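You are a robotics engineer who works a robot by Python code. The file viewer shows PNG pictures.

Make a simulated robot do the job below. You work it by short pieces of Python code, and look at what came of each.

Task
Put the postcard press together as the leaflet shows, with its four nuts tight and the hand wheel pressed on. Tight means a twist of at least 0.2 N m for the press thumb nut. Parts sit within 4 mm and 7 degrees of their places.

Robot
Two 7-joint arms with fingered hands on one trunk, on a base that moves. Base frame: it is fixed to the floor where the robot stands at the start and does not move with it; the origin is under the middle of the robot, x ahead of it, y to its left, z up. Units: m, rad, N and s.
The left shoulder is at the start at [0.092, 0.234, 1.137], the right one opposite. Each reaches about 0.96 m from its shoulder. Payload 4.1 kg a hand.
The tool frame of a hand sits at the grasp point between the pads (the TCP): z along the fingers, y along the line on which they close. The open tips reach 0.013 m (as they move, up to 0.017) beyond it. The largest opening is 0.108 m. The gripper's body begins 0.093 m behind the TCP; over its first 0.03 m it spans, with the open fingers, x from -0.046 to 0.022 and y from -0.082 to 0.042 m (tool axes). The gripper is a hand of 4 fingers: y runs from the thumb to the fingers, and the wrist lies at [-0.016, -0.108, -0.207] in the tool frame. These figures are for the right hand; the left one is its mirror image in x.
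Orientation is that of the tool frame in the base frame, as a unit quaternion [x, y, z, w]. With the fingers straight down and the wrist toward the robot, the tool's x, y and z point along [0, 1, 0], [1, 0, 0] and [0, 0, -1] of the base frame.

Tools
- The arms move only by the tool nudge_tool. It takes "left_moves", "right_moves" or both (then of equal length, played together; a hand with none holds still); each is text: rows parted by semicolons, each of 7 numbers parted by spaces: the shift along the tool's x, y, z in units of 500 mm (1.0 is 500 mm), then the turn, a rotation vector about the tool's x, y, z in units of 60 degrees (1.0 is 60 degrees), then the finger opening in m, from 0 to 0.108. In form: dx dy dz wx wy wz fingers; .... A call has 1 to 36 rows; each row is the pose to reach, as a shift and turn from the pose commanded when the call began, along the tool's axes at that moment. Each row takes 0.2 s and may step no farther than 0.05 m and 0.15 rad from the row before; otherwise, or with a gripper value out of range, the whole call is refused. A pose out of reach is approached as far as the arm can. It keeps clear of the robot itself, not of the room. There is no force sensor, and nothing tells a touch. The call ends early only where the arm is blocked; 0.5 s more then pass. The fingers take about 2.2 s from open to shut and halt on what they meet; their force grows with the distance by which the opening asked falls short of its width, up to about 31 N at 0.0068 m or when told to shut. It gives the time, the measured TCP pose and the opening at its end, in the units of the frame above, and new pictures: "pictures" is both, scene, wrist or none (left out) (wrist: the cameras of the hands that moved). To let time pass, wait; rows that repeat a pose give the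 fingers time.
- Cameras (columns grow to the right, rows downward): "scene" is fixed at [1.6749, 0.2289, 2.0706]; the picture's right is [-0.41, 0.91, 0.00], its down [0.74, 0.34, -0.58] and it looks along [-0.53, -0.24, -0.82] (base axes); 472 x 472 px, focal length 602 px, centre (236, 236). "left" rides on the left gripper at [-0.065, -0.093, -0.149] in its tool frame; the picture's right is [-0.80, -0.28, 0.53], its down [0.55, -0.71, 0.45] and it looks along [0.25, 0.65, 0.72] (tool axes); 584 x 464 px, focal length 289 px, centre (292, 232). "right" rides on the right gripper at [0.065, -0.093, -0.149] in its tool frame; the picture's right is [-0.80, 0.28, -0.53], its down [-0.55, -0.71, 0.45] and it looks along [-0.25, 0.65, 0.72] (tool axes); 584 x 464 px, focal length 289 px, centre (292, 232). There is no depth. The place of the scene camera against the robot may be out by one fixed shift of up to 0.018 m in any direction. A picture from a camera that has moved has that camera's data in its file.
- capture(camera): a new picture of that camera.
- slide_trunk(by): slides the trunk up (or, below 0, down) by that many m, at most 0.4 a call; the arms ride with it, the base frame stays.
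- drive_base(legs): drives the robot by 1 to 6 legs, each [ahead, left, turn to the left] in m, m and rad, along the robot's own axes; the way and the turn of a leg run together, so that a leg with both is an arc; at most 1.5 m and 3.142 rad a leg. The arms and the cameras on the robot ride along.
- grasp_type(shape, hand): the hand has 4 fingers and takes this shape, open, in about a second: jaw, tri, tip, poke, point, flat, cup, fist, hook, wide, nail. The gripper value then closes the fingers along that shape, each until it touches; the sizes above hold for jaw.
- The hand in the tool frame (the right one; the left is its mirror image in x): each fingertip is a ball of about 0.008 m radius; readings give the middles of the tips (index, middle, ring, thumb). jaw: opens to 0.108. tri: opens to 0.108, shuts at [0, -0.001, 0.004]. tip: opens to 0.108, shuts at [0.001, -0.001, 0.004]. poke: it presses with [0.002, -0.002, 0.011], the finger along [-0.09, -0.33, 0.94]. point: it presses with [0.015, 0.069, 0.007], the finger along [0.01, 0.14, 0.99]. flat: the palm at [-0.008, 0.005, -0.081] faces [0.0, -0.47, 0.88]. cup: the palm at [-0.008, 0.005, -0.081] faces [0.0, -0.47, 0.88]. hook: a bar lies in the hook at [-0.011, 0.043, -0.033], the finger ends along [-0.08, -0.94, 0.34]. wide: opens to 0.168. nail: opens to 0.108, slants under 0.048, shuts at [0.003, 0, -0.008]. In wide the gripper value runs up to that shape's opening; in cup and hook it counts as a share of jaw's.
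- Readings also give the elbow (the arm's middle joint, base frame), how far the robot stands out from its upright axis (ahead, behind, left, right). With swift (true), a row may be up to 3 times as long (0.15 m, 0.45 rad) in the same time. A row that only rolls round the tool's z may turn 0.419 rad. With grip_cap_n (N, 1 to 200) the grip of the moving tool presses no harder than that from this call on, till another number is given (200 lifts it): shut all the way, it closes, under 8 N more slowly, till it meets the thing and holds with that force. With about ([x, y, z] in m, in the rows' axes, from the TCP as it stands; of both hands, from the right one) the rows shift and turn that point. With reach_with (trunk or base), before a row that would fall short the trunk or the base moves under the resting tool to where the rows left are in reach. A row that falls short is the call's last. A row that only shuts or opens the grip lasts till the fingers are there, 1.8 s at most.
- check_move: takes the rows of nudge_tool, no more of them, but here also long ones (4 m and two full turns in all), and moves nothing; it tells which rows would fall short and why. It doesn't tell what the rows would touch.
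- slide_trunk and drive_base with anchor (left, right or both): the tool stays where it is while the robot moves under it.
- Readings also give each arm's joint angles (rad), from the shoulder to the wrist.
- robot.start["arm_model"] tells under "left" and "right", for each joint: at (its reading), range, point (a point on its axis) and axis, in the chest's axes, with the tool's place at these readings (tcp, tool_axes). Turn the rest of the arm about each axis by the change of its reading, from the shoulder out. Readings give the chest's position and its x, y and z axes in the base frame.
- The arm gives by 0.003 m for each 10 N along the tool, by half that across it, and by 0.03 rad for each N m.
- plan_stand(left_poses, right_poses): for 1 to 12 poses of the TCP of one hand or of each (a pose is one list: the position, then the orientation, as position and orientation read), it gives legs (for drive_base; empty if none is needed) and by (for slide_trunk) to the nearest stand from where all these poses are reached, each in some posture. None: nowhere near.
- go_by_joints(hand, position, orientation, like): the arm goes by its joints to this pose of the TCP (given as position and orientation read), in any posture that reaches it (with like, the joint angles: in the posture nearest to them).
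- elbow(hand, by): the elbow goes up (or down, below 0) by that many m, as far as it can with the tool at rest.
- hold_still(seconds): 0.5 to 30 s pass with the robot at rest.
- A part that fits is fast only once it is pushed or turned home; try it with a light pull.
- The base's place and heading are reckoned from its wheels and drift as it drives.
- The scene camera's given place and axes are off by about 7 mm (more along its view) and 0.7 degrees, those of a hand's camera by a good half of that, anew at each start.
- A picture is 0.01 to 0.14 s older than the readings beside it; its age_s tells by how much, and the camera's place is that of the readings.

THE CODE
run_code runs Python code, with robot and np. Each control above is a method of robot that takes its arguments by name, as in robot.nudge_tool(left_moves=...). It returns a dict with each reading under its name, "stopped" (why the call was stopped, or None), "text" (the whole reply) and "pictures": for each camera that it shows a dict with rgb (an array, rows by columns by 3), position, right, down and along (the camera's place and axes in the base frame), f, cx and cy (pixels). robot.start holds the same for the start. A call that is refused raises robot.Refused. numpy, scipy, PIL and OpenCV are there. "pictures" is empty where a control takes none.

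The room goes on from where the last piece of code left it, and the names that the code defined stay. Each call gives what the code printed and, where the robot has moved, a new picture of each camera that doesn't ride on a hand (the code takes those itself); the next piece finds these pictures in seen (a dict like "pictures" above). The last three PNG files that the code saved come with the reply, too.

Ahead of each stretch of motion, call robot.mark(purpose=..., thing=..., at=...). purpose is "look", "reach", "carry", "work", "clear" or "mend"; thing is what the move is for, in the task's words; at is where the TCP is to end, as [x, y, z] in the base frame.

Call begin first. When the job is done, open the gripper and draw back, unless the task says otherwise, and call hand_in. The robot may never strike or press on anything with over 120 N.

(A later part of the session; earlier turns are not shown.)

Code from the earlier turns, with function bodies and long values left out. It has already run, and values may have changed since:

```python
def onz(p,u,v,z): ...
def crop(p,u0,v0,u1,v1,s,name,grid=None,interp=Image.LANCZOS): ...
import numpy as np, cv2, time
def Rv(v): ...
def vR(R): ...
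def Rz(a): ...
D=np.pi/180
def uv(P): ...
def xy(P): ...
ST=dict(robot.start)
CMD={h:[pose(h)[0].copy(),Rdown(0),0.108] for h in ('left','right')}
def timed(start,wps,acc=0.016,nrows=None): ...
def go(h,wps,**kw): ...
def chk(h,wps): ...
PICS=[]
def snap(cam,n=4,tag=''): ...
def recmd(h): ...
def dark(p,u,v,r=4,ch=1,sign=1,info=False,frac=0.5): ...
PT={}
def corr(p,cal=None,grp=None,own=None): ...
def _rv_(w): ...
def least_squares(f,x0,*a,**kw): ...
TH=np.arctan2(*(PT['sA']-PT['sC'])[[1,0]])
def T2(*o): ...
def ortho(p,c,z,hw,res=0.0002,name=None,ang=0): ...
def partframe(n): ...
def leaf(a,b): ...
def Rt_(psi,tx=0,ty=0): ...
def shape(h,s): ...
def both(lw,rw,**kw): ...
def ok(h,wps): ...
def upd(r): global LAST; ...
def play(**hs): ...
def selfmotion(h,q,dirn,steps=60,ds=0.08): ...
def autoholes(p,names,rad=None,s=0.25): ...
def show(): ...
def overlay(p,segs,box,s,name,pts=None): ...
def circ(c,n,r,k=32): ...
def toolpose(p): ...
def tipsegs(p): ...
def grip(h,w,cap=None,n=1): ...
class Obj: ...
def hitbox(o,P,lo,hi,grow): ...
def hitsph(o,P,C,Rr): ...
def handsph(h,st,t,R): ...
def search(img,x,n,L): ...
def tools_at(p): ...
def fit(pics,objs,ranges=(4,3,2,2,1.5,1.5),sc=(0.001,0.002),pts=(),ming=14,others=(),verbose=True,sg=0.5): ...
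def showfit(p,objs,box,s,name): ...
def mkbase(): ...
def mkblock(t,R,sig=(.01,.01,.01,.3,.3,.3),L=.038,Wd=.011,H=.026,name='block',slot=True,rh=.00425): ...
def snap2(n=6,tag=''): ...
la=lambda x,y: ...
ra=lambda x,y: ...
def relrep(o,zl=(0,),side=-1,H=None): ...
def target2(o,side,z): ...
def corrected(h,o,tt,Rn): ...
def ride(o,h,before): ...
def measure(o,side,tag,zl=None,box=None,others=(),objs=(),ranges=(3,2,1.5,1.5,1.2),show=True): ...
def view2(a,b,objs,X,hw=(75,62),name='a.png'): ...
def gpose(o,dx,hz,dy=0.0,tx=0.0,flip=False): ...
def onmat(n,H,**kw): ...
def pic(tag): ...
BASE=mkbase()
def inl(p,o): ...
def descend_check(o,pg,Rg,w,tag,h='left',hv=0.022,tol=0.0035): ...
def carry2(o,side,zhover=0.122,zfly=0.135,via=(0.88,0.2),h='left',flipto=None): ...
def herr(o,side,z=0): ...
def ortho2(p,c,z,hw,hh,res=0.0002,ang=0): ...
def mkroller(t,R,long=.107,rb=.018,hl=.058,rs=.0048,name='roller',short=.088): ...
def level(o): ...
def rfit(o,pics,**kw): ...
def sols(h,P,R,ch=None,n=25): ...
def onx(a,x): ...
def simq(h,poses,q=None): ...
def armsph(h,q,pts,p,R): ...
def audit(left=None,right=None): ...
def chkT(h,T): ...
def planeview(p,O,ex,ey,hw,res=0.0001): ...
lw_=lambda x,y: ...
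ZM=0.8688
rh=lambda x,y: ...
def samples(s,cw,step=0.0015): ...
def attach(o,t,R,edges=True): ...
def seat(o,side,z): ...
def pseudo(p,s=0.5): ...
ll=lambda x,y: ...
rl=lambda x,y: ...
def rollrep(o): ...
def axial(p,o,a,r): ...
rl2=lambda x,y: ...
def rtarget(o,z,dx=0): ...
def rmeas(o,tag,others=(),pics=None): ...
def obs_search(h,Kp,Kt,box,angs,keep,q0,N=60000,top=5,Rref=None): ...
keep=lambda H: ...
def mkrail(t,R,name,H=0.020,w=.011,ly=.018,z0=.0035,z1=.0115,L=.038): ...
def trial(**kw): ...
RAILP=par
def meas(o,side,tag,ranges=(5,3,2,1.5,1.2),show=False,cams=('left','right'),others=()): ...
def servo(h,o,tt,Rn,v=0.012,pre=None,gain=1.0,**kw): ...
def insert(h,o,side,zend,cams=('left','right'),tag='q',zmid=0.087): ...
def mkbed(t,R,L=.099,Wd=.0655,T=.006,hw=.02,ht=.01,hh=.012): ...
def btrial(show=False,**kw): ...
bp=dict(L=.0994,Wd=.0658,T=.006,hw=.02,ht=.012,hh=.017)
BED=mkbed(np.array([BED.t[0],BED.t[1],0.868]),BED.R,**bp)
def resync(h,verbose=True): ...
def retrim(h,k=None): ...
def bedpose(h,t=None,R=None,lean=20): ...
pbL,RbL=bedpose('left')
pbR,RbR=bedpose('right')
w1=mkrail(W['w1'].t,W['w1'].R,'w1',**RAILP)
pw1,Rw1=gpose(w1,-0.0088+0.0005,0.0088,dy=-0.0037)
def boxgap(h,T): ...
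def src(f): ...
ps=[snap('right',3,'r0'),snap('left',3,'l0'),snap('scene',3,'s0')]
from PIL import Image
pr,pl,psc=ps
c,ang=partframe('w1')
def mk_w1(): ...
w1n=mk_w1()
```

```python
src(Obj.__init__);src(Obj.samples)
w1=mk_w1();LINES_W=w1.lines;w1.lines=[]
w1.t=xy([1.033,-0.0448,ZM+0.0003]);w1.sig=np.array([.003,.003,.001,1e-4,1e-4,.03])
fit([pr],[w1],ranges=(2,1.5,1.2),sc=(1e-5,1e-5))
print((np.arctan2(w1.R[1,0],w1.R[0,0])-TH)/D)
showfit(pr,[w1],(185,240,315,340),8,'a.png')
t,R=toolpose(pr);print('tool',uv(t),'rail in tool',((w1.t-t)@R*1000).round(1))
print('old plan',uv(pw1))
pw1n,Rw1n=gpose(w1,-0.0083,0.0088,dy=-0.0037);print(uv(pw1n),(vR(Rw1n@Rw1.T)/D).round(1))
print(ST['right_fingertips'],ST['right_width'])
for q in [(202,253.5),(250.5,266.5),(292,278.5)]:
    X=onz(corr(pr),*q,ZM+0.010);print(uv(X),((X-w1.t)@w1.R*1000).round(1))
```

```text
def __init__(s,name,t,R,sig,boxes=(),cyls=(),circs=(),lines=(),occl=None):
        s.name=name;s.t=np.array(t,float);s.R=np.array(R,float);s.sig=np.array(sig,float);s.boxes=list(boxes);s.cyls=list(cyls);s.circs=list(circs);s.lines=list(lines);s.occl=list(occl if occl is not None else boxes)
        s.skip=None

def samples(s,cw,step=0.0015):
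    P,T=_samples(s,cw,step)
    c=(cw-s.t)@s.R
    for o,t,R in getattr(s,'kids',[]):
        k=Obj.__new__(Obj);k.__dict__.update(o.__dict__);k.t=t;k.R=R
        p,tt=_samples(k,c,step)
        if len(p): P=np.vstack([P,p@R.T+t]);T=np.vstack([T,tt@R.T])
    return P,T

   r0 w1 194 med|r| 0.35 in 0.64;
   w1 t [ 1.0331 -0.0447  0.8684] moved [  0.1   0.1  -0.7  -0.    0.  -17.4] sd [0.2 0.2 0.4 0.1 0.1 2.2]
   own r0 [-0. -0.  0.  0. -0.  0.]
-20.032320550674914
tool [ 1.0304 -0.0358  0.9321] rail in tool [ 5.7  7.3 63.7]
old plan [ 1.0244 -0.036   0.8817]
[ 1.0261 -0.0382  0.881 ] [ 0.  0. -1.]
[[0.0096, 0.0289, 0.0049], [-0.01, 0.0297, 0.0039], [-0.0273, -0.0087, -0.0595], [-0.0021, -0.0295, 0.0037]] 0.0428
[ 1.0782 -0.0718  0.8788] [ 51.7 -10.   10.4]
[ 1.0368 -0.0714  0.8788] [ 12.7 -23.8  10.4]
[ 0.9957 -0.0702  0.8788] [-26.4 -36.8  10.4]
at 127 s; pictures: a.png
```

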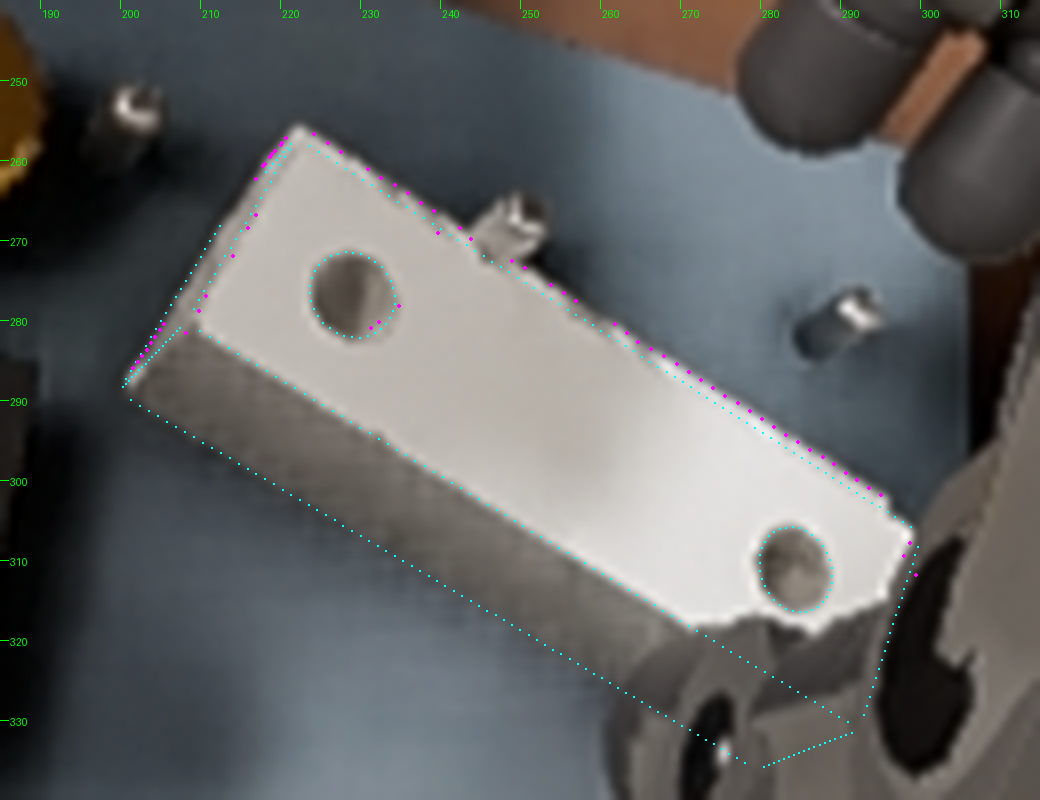

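```python
w1.lines=[((-0.036,-RAILP['ly'],RAILP['z1']),(0.036,-RAILP['ly'],RAILP['z1']))]
skip_full=w1.skip
w1.skip=lambda P:(np.abs(P[:,1]+0.011)<.0002)
w1.sig=np.array([.003,.003,.001,1e-4,1e-4,.03]);fit([pr],[w1],ranges=(2,1.5,1.2),sc=(1e-5,1e-5))
w1.t[2]=max(w1.t[2],ZM)
pw1,Rw1=gpose(w1,-0.0078,0.0092,dy=-0.0037)
robot.mark(purpose='reach',thing='second white rail',at=pw1.tolist())
good=descend_check(w1,pw1,Rw1,0.038,'r1',h='right')
p=PICS[-1];overlay(p,tipsegs(p),(200,150,440,390),4,'b.png')
print(good)
```

```text
r0 w1 188 med|r| 0.19 in 0.93;
   w1 t [ 1.032  -0.0454  0.8659] moved [-1.1 -0.7 -2.5  0.  -0.  -1.3] sd [0.1 0.2 0.4 0.1 0.1 2. ]
   own r0 [ 0.  0.  0. -0.  0.  0.]
right t=128.2 p [ 0.985  -0.2866  0.8869] uv [ 1.0252 -0.0365  0.8869] err mm [-1.5  3.3  0.5] rot mrad [-1.3  2.5 -0.7] w 0.0361 q [1.211, 0.07, -1.271, 0.824, 0.569, -1.255, 1.515]
right cam-derived minus cmd mm [-2.7  1.4 -0.8] mrad [ 0.1  2.9 -2.4]
check 166 0.87 moved 4.6 mm in tool [ 9.5  1.  19.6] yaw -4.1
False
at 128 s; pictures: scene, a.png, b.png
```

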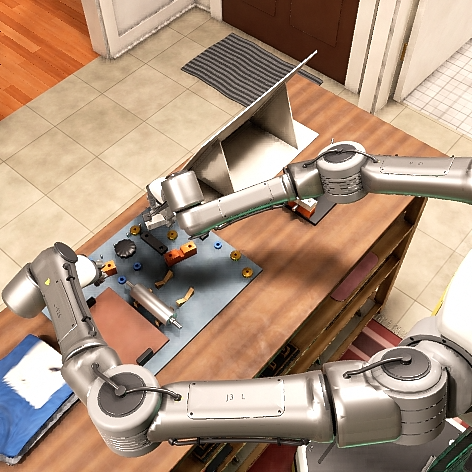

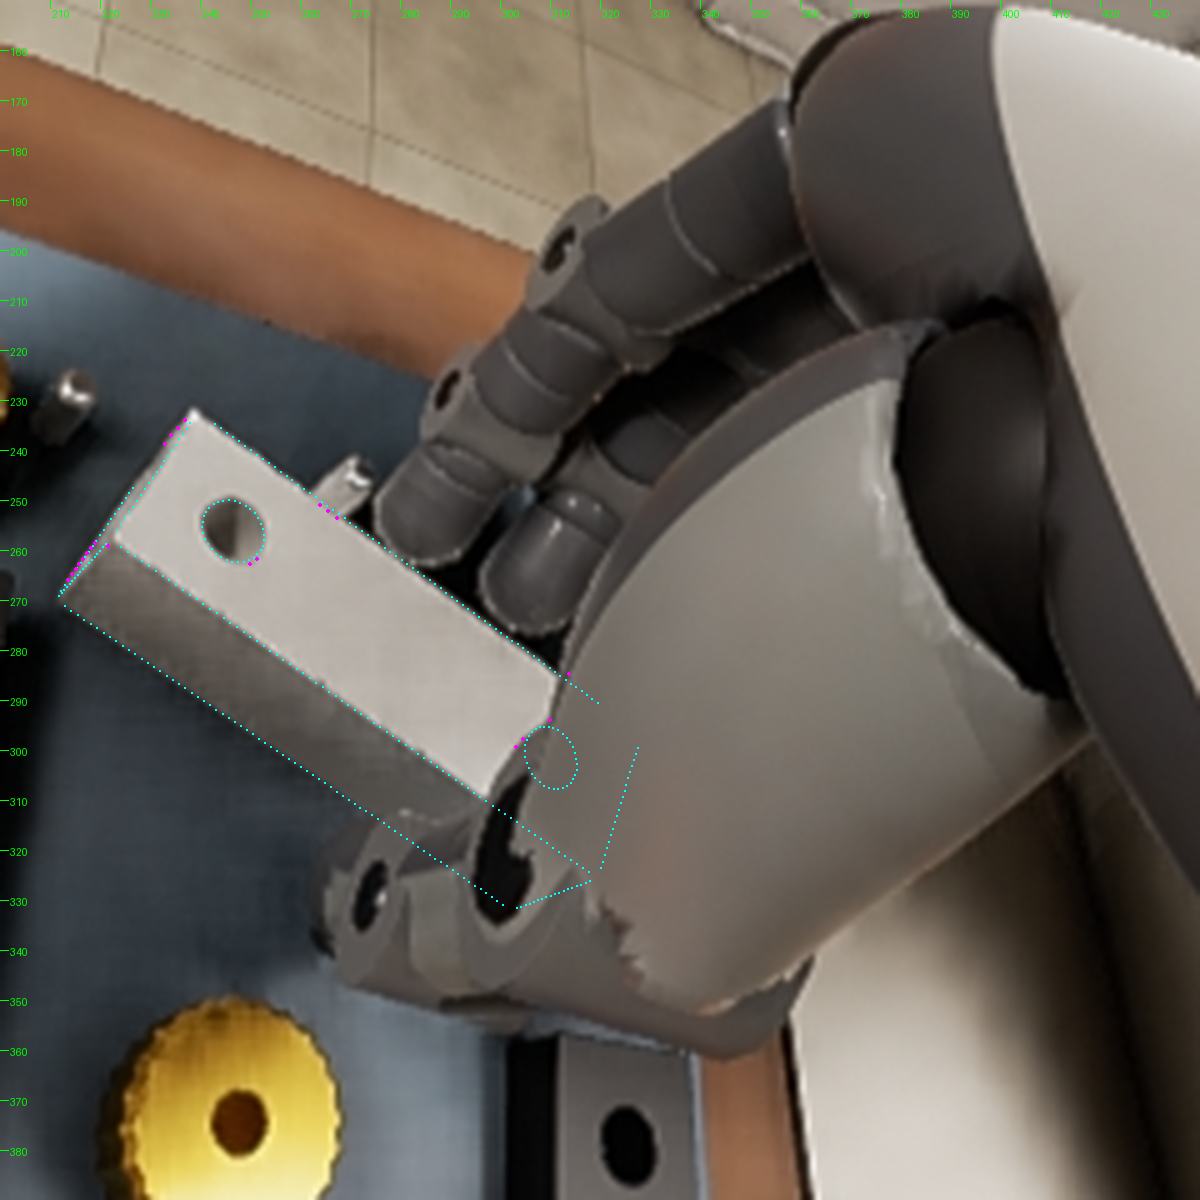

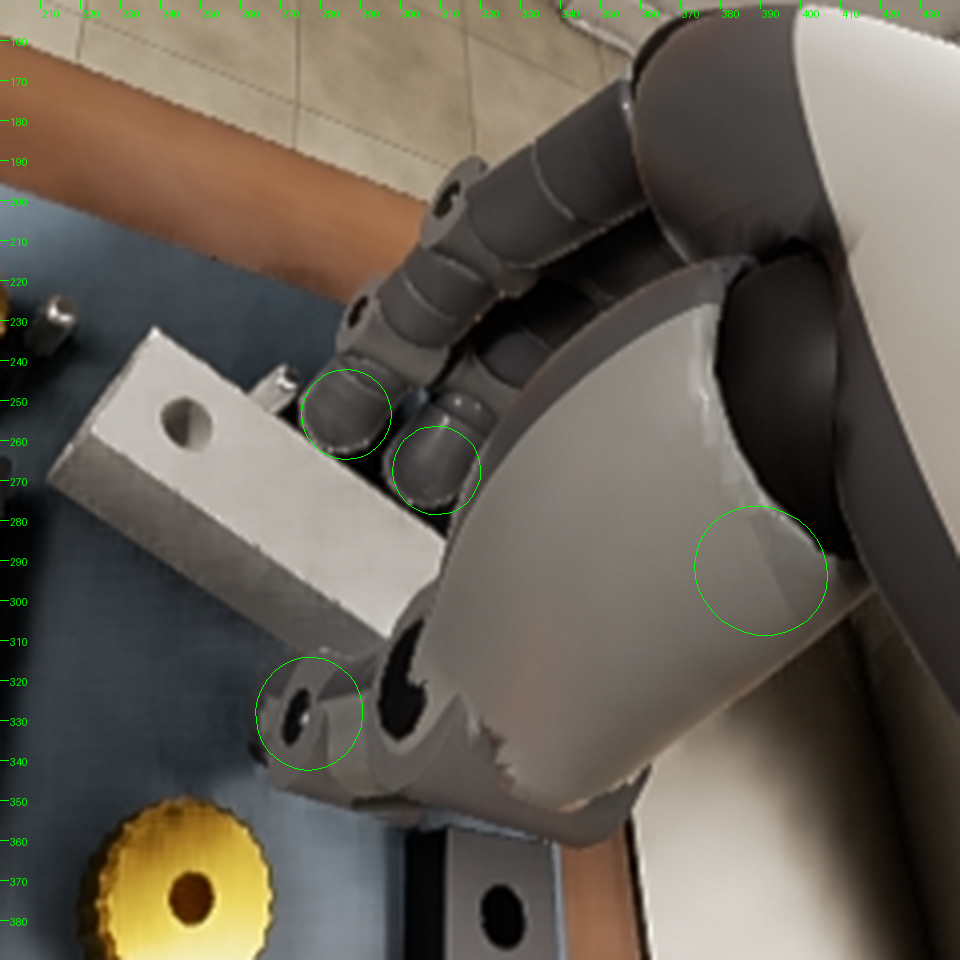

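```python
p=snap('right',5,'r1b');print(uv(w1.t),(np.arctan2(w1.R[1,0],w1.R[0,0])-TH)/D)
for q in [(215.5,227.5),(271.5,244.8)]:
    X=onz(corr(p),*q,ZM+0.010);print(uv(X),((X-w1.t)@w1.R*1000).round(1))
for pp,qs in((pr,[(228.3,276.8),(173,250.5),(223.5,376)]),(p,[(246.5,256),(247.8,374.5)])):
    for q in qs: print(uv(onz(corr(pp),*q,0.8882)),uv(onz(corr(pp),*q,0.8845)))
print(uv(toolpose(p)[0]),ST['right_fingertips'])
pl2=snap('left',4,'l1')
showfit(pl2,[w1],(220,110,300,200),10,'b.png')
crop(p,190,200,340,340,7,'a.png',grid=10)
```

```text
[ 1.0333 -0.0421  0.8659] -24.17098106544298
[ 1.0771 -0.0713  0.8788] [51.9 -8.8 12.9]
[ 1.0359 -0.0703  0.8788] [ 13.9 -24.7  12.9]
[ 1.058  -0.0536  0.8882] [ 1.0567 -0.0552  0.8845]
[ 1.1004 -0.0635  0.8882] [ 1.1    -0.0653  0.8845]
[1.0526 0.0131 0.8882] [1.0512 0.0127 0.8845]
[ 1.0581 -0.0515  0.8882] [ 1.0565 -0.0535  0.8845]
[1.0523 0.0142 0.8882] [1.0507 0.0138 0.8845]
[ 1.0248 -0.0378  0.8856] [[0.0093, 0.0261, 0.005], [-0.0103, 0.0256, 0.0036], [-0.0273, -0.0087, -0.0595], [-0.0016, -0.0269, 0.0025]]
at 128 s; pictures: b.png, a.png
```

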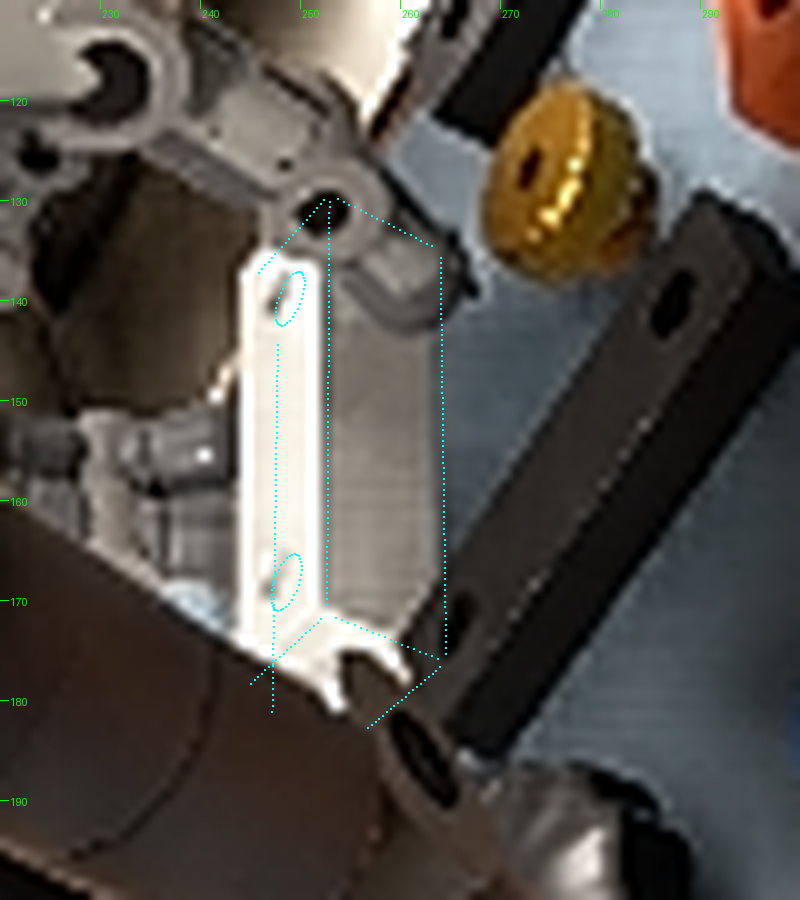

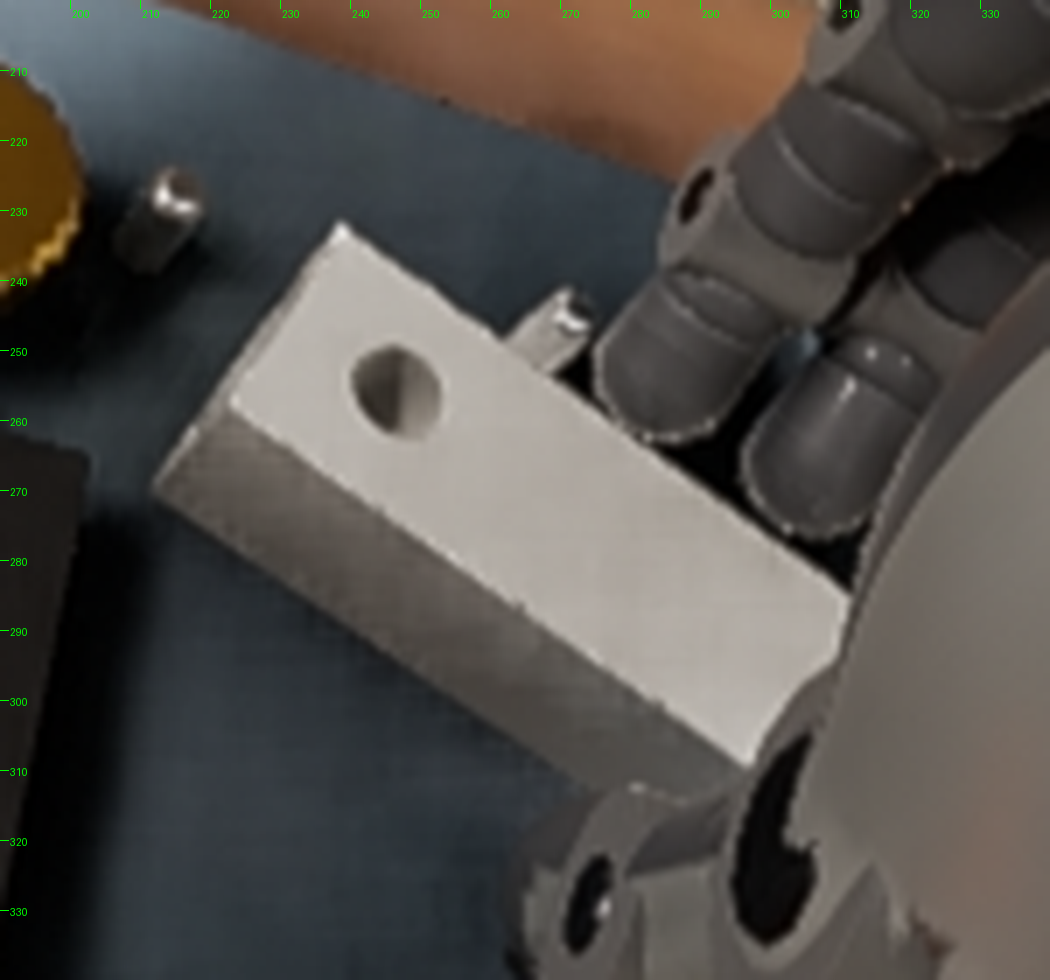

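```python
R=CMD['right'][1];p0=CMD['right'][0].copy()
go('right',[dict(p=p0+R[:,1]*0.003+[0,0,-0.0048],R=Rz(-1.5*D)@R,v=0.005)]);resync('right')
p=snap('right',4,'r2');w1.sig=np.array([.003,.003,.001,1e-4,1e-4,.03]);fit([p],[w1],sc=(1e-5,1e-5))
t,R=toolpose(p);it=(w1.t-t)@R*1000;print('in tool',it.round(1),(vR(R.T@w1.R@np.diag([1,-1,-1]))/D).round(1),uv(t))
if 11<it[2]<16.5 and abs(it[1]+3)<3.5:
    grip('right',0.0,12)
    p=snap('right',4,'r3');fit([p],[w1],sc=(1e-5,1e-5));t,R=toolpose(p);print('in tool',((w1.t-t)@R*1000).round(1))
showfit(p,[w1],(190,200,340,340),7,'a.png')
```

```text
right t=129.2 p [ 0.9827 -0.2897  0.8819] uv [ 1.0237 -0.04    0.8819] err mm [-2.1  2.6  0.3] rot mrad [-3.2  3.1  2.7] w 0.0361 q [1.213, 0.047, -1.276, 0.775, 0.567, -1.241, 1.525]
right cam-derived minus cmd mm [-0.9  0.9 -1.6] mrad [-5.9  2.4  2.2]
   r2 w1 169 med|r| 0.16 in 0.86;
   w1 t [ 1.0346 -0.043   0.8649] moved [ 1.3 -0.9 -1.   0.  -0.  -0.9] sd [0.1 0.2 0.3 0.1 0.1 2.2]
   own r2 [-0.  0.  0. -0.  0. -0.]
in tool [ 9.1 -1.7 15.1] [ 0.4 -0.   2.7] [ 1.0256 -0.0411  0.88  ]
right t=130.3 p [ 0.9826 -0.2898  0.8819] uv [ 1.0237 -0.0402  0.8819] err mm [-2.2  2.5  0.3] rot mrad [-2.6  5.   0.8] w 0.0242 q [1.213, 0.049, -1.276, 0.775, 0.567, -1.241, 1.527]
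tips [[0.0096, 0.0193, 0.0044], [-0.0091, 0.0181, 0.0046], [-0.0267, -0.0064, -0.0617], [-0.001, -0.0217, 0.0031]]
   r3 w1 135 med|r| 0.28 in 0.85;
   w1 t [ 1.0352 -0.041   0.8654] moved [ 0.6  2.   0.5  0.  -0.  44.4] sd [0.2 0.2 0.5 0.1 0.1 3.3]
   own r3 [-0. -0. -0. -0.  0. -0.]
in tool [ 9.  -3.9 14.7]
at 130 s; pictures: scene, a.png
```

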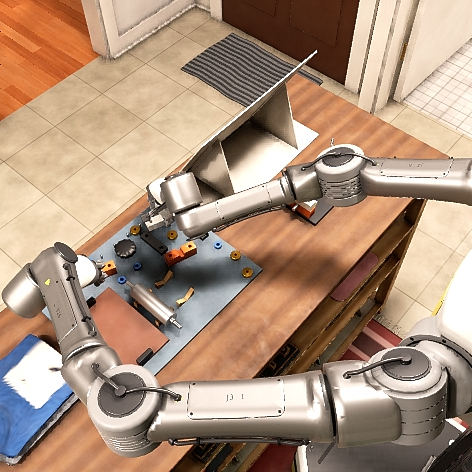

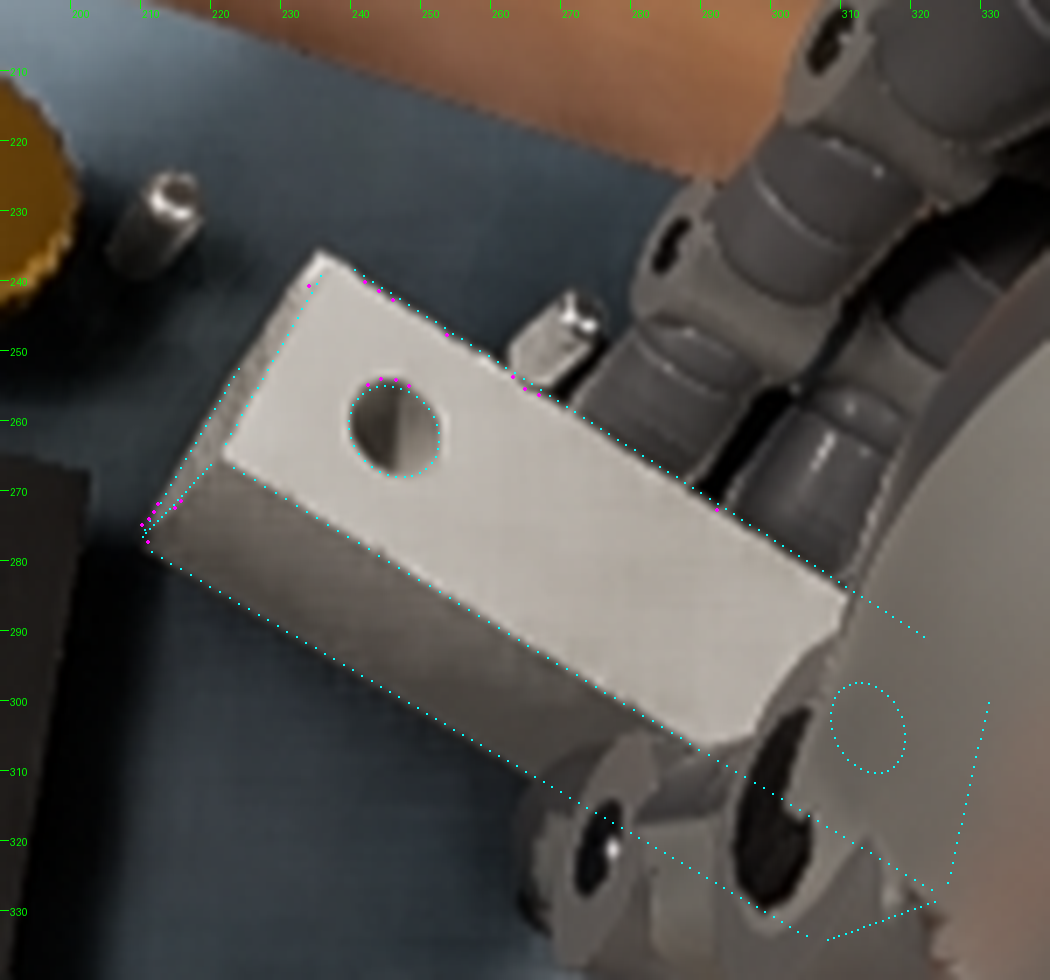

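```python
w1.skip=skip_full;w1.lines=[]
w1.sig=np.array([.003,.003,.002,.03,.03,.03]);fit([p],[w1],sc=(1e-5,1e-5));t,R=toolpose(p);print('in tool',((w1.t-t)@R*1000).round(1),(vR(R.T@w1.R@np.diag([1,-1,-1]))/D).round(1))
showfit(p,[w1],(190,200,340,340),7,'a.png')
tt,Rn=target2(w1,-1,0.122);print(uv(tt),'ledge dir',uv(-Rn[:,1]))
pp,Rr=corrected('right',w1,tt,Rn);print(uv(pp),(np.arctan2(Rr[1,1],Rr[0,1])-TH)/D)
if uv(-Rn[:,1])[0]<0: Rn=Rn@Rz(np.pi)
pp,Rr=corrected('right',w1,tt,Rn);print(uv(pp),(np.arctan2(Rr[1,1],Rr[0,1])-TH)/D,'ledge dir',uv(-Rn[:,1]))
p0=CMD['right'][0];zf=pp[2]+0.013;Rm=CMD['right'][1]@Rv(vR(CMD['right'][1].T@Rr)*0.75)
Ra=CMD['right'][1]@Rv(vR(CMD['right'][1].T@Rr)*0.1)
lw=[dict(p=p0+xy([0.004,0.002,0.045]),v=0.025,r=0.025),dict(p=xy([1.02,0.12,0.985]),R=Ra,r=0.06),dict(p=xy([0.86,0.21,zf]),R=Rm,r=0.06),dict(p=[pp[0],pp[1],zf],R=Rr,r=0.012),dict(p=pp,v=0.012)]
print(ok('right',lw));TRr=timed(CMD['right'],lw);print(len(TRr));audit(None,TRr)
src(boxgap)
```

```text
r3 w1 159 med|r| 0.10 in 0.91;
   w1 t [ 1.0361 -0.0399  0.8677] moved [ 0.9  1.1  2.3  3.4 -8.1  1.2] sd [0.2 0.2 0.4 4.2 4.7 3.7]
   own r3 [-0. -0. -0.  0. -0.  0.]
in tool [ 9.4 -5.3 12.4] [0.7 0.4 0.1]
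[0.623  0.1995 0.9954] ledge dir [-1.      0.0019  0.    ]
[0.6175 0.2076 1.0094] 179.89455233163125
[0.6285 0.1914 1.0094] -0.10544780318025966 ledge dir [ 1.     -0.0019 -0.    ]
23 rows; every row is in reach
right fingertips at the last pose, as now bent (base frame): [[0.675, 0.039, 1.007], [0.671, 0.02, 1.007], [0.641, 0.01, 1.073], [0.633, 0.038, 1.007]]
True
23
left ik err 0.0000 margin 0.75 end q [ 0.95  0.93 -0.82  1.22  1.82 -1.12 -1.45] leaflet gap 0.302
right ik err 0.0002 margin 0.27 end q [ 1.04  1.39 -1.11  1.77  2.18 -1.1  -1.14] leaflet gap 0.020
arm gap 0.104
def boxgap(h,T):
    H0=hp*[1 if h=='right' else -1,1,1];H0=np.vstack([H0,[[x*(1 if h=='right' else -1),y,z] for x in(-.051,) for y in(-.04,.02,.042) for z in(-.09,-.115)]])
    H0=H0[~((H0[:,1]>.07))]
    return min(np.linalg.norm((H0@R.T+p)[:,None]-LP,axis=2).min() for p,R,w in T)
at 130 s; pictures: scene, a.png
```

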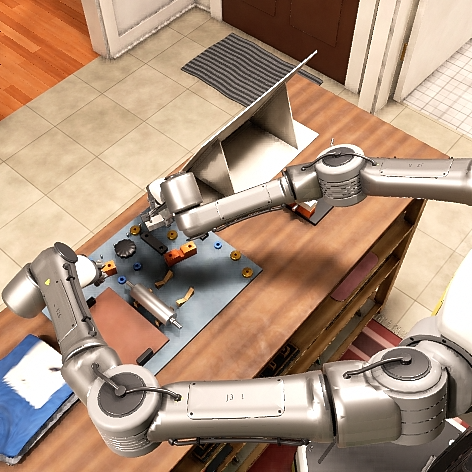

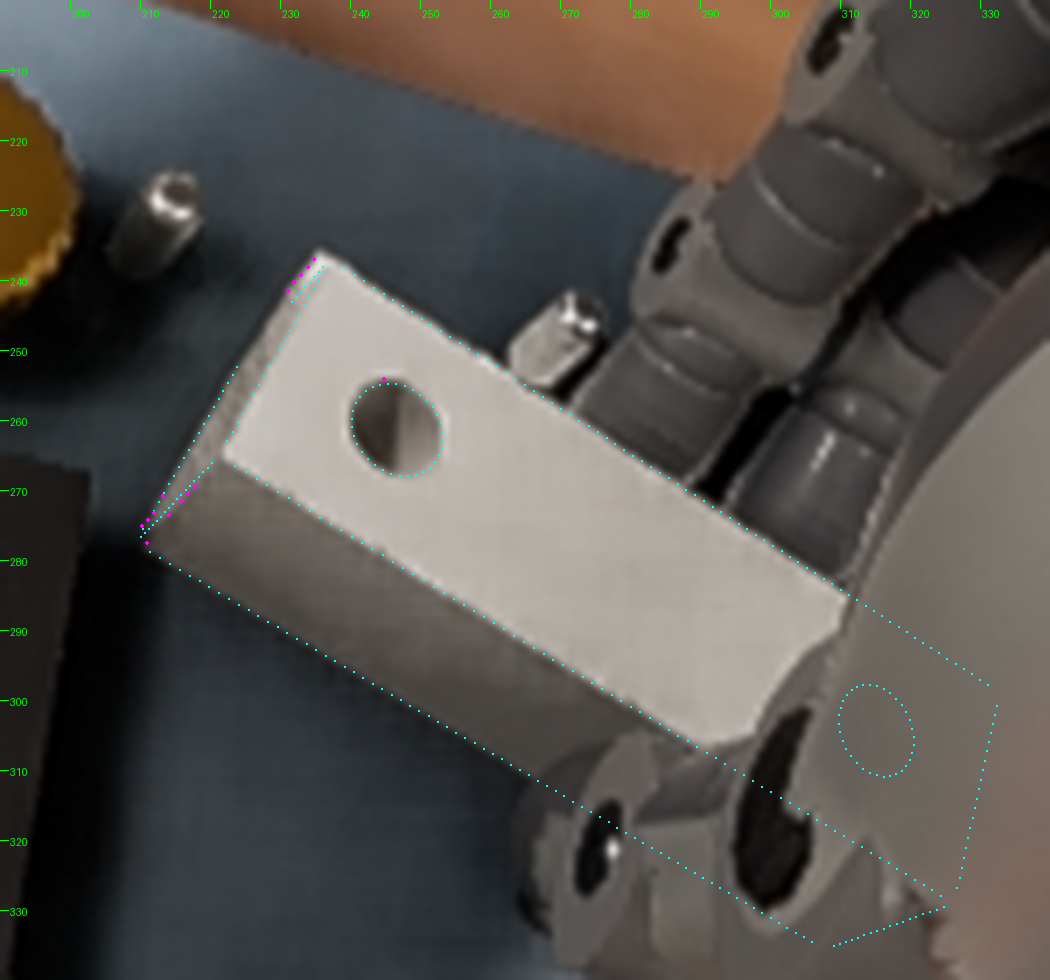

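```python
print(boxgap('right',TRr[:1]),boxgap('right',TRr))
robot.mark(purpose='carry',thing='second white rail',at=(pp-[0,0,0.075]).tolist())
b=recmd('right');play(right=TRr);ride(w1,'right',b);resync('right');print(ST['right_fingertips'])
ps=meas(w1,-1,'w1a',cams=('right',),show=True)
```

```text
0.022674427168142185 0.016022970772053707
right t=136.1 p [0.6554 0.033  1.0106] uv [0.6273 0.1926 1.0106] err mm [-0.8  1.5  1.2] rot mrad [ 2.   5.1 -4.4] w 0.023 q [0.918, 1.374, -0.939, 1.801, 2.103, -1.148, -1.08]
right cam-derived minus cmd mm [-2.6  1.  -0.2] mrad [-2.   5.6 -2.3]
[[0.0099, 0.0177, 0.005], [-0.0099, 0.0199, 0.0041], [-0.0265, -0.0044, -0.071], [-0.0011, -0.021, 0.0034]]
w1a inl [(655, 0.87), (149, 0.93)] holes [[-0.1, 1.3, 124.4], [-0.5, 1.2, 122.5]] tilt [1.1 2.1] base [0.6983 0.2004 0.8734]
at 136 s; pictures: scene, a.png
```

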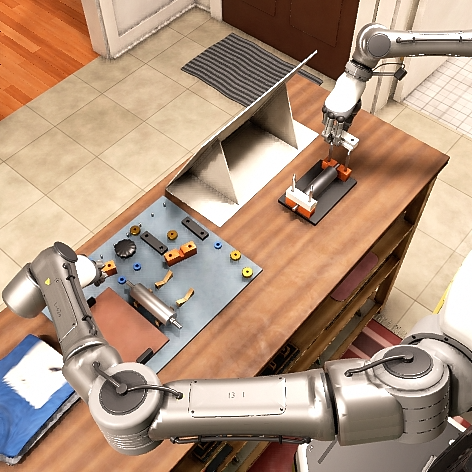

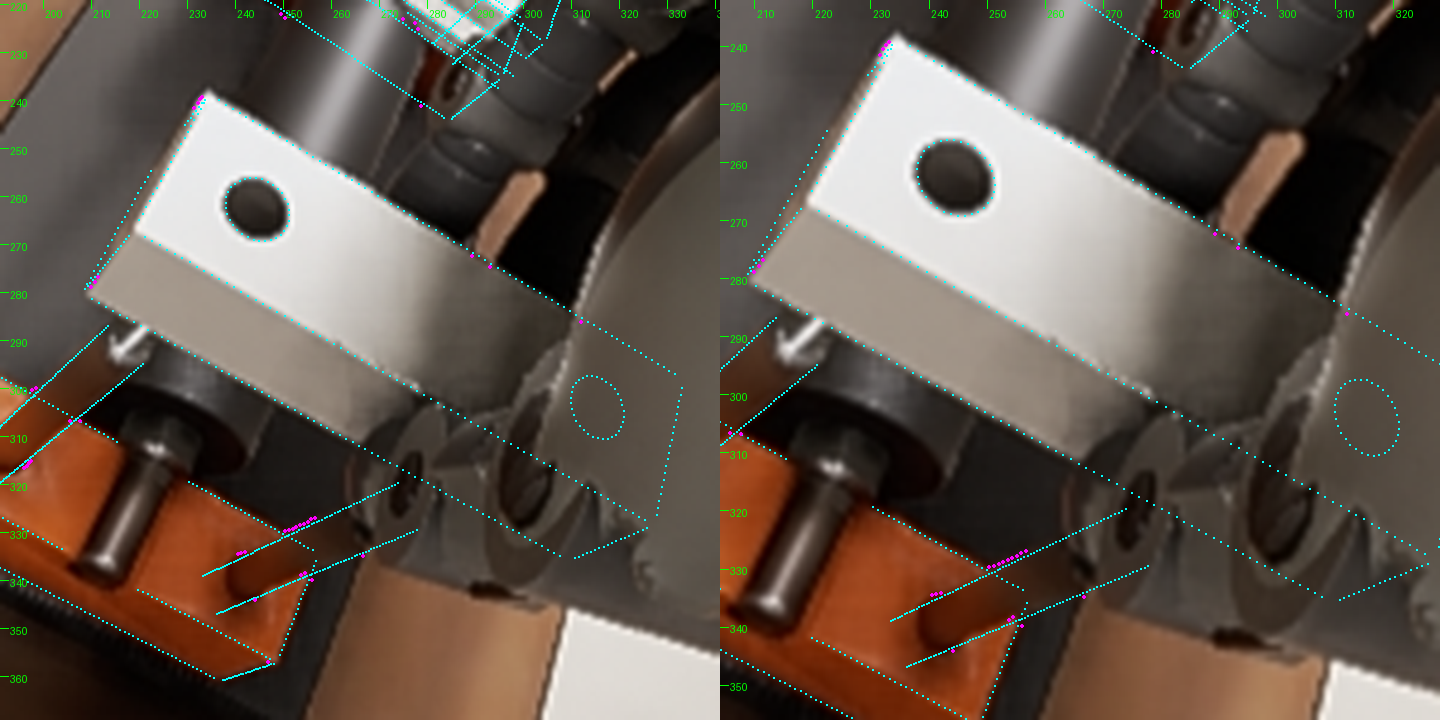

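```python
showfit(ps[0],[BASE,w1],(100,130,380,410),4,'a.png');crop(ps[0],180,150,330,290,7,'b.png',grid=10)
print([(k[0].name,k[1].round(4)) for k in BASE.kids])
```

```text
[('blockCD', array([-0.0777,  0.    ,  0.    ])), ('blockAB', array([0.0777, 0.    , 0.    ])), ('w2', array([0.0777, 0.    , 0.0273]))]
at 136 s; pictures: a.png, b.png
```

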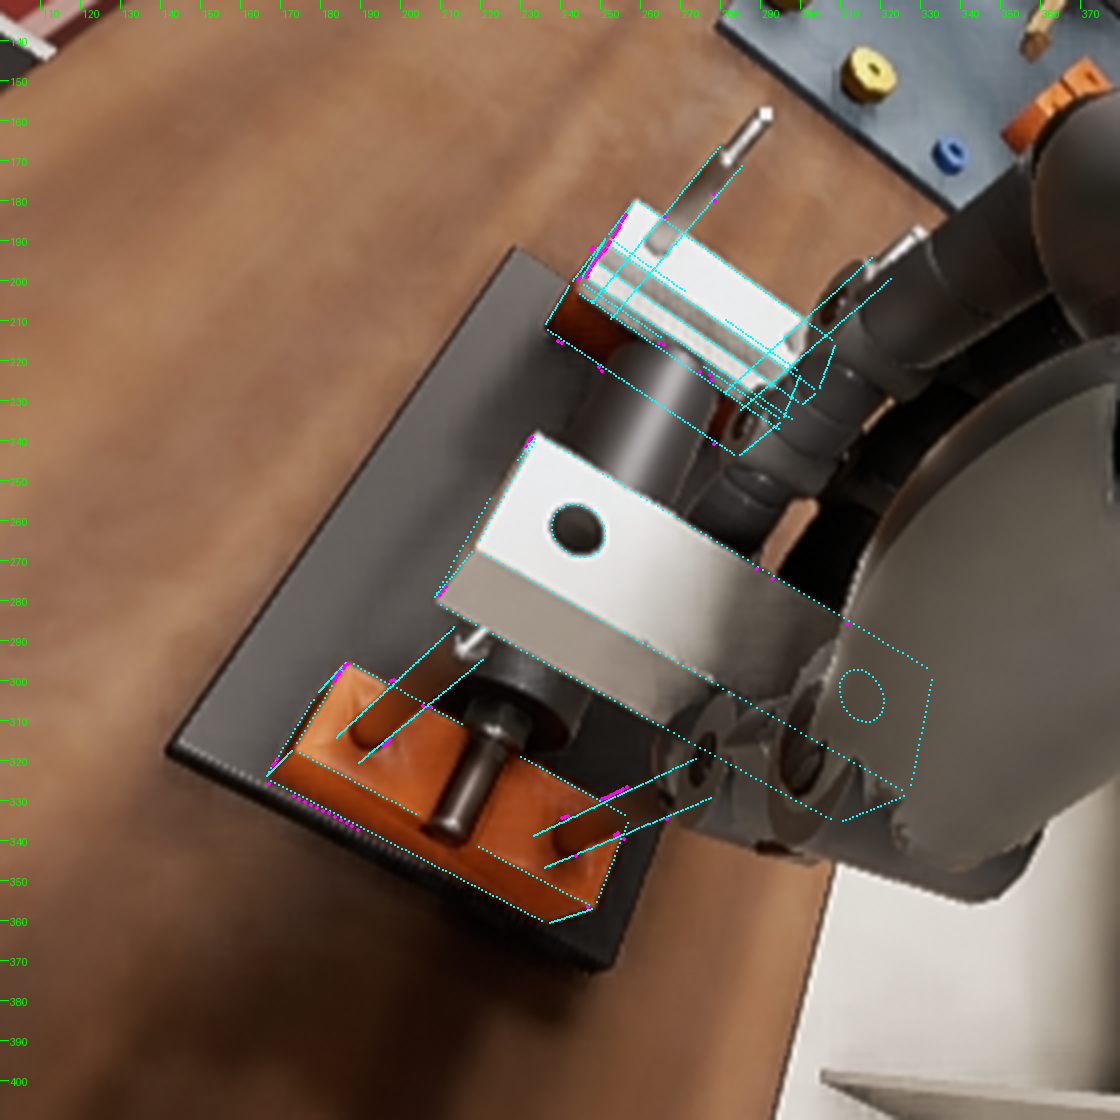

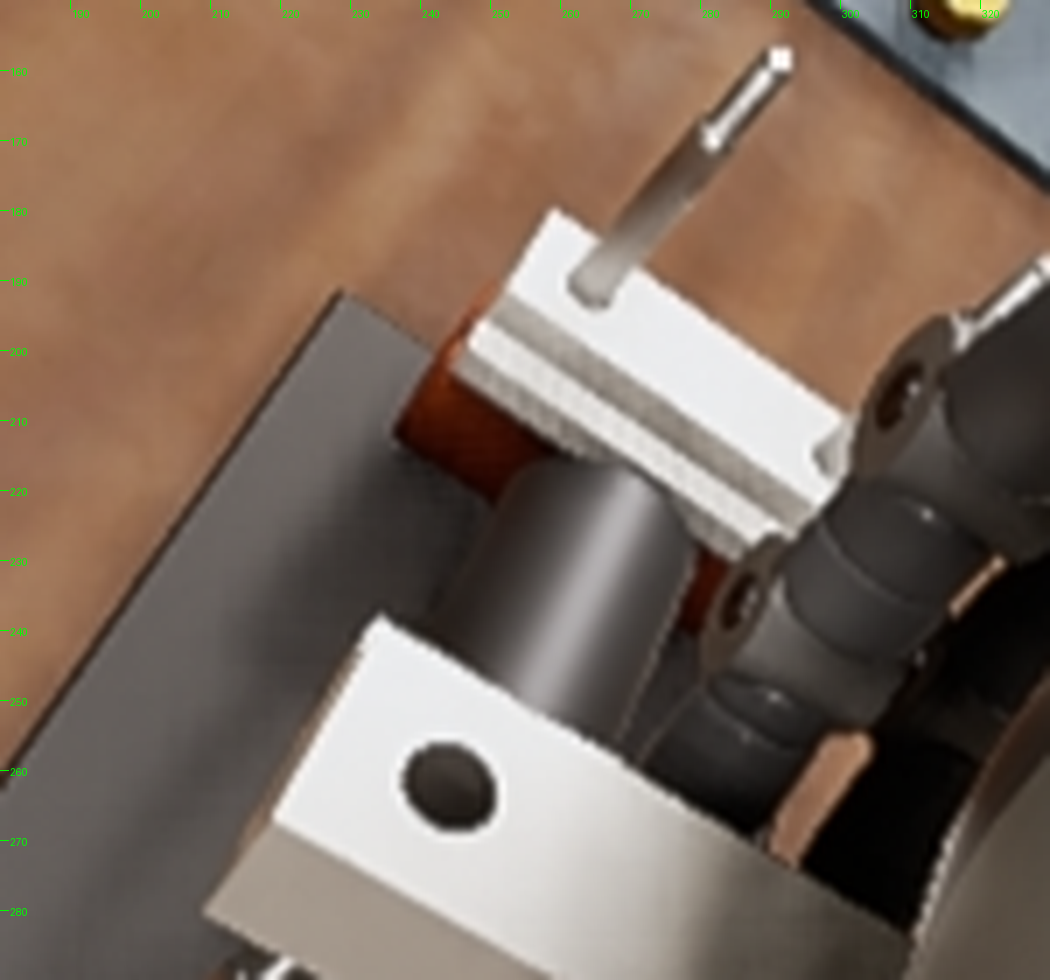

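```python
okk=insert('right',w1,-1,0.045,cams=('right',),tag='w1');print(okk,ST['right_fingertips'])
```

```text
right t=137.0 p [0.6543 0.0322 1.0013] uv [0.6265 0.1916 1.0013] err mm [-0.2  0.7  2.5] rot mrad [-1.5  0.1 -3. ] w 0.0228 q [0.909, 1.347, -0.941, 1.752, 2.126, -1.171, -1.094]
w1 inl [(515, 0.89), (157, 0.91)] holes [[-0.8, -0.0, 114.2], [-0.5, -0.0, 113.3]] tilt [0.2 1. ] base [0.6979 0.2001 0.8734]
right t=138.7 p [0.6535 0.0328 0.9742] uv [0.6255 0.192  0.9742] err mm [-1.3  1.6  2.3] rot mrad [ 0.5  0.3 -0.7] w 0.0228 q [0.878, 1.314, -0.949, 1.719, 2.114, -1.169, -1.127]
w1 inl [(426, 0.92), (133, 0.93)] holes [[-1.4, 0.7, 88.0], [-1.1, 0.7, 87.9]] tilt [-0.4  0.2] base [0.6973 0.1998 0.8735]
right t=140.2 p [0.6551 0.0323 0.9324] uv [0.6272 0.1919 0.9324] err mm [-0.4  1.5  3.6] rot mrad [ 1.9 -0.3  4.2] w 0.0228 q [0.853, 1.267, -0.997, 1.679, 2.08, -1.131, -1.171]
right cam-derived minus cmd mm [-0.6  1.1  1.8] mrad [2.3 0.1 4.6]
w1 inl [(331, 0.92), (148, 0.92)] holes [[-0.6, 0.7, 44.5], [-1.4, 0.7, 44.9]] tilt [ 0.1 -0.4] base [0.6992 0.2    0.8735]
True [[0.0099, 0.0177, 0.005], [-0.0099, 0.0199, 0.0041], [-0.0265, -0.0044, -0.071], [-0.0016, -0.0218, 0.0038]]
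at 140 s; pictures: scene, a.png
```

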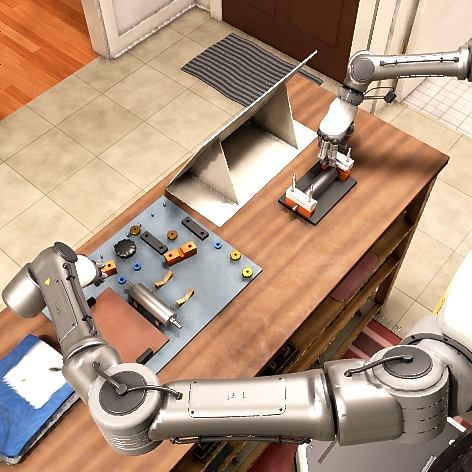

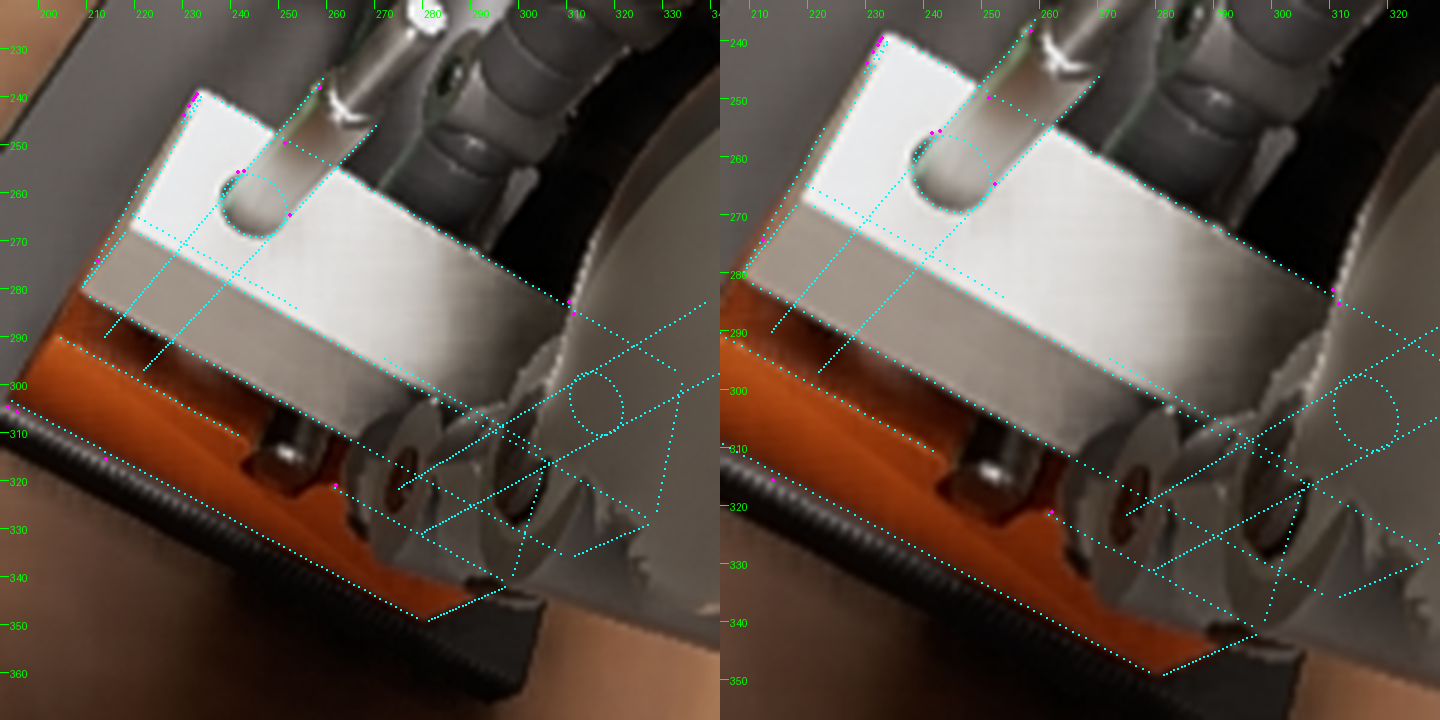

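```python
print(bp,uv(BED.t),(np.arctan2(BED.R[1,0],BED.R[0,0])-TH)/D,BED.boxes)
pl=snap('left',5,'lb')
showfit(pl,[BED],(315,225,425,395),6,'a.png')
crop(pl,325,255,395,330,13,'b.png',grid=10)
print(uv(pbL),uv(pbR),uv(CMD['left'][0]))
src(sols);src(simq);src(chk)
```

```text
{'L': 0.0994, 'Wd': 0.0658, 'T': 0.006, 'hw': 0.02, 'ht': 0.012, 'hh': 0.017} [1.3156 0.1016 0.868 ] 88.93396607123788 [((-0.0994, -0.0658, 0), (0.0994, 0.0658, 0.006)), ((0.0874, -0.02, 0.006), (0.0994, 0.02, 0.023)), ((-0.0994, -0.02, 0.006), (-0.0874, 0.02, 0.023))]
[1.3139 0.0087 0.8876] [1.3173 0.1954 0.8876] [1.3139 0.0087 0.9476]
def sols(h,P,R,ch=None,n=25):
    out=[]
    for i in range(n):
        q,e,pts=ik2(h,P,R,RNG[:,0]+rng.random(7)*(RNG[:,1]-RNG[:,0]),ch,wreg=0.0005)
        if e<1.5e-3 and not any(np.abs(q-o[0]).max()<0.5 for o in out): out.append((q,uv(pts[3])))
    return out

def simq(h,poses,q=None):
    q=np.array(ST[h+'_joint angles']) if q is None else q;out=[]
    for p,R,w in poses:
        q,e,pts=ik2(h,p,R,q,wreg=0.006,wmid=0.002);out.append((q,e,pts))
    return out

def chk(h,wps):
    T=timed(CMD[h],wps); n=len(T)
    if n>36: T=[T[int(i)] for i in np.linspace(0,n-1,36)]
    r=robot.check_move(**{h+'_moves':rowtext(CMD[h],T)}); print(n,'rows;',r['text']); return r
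at 140 s; pictures: a.png, b.png
```

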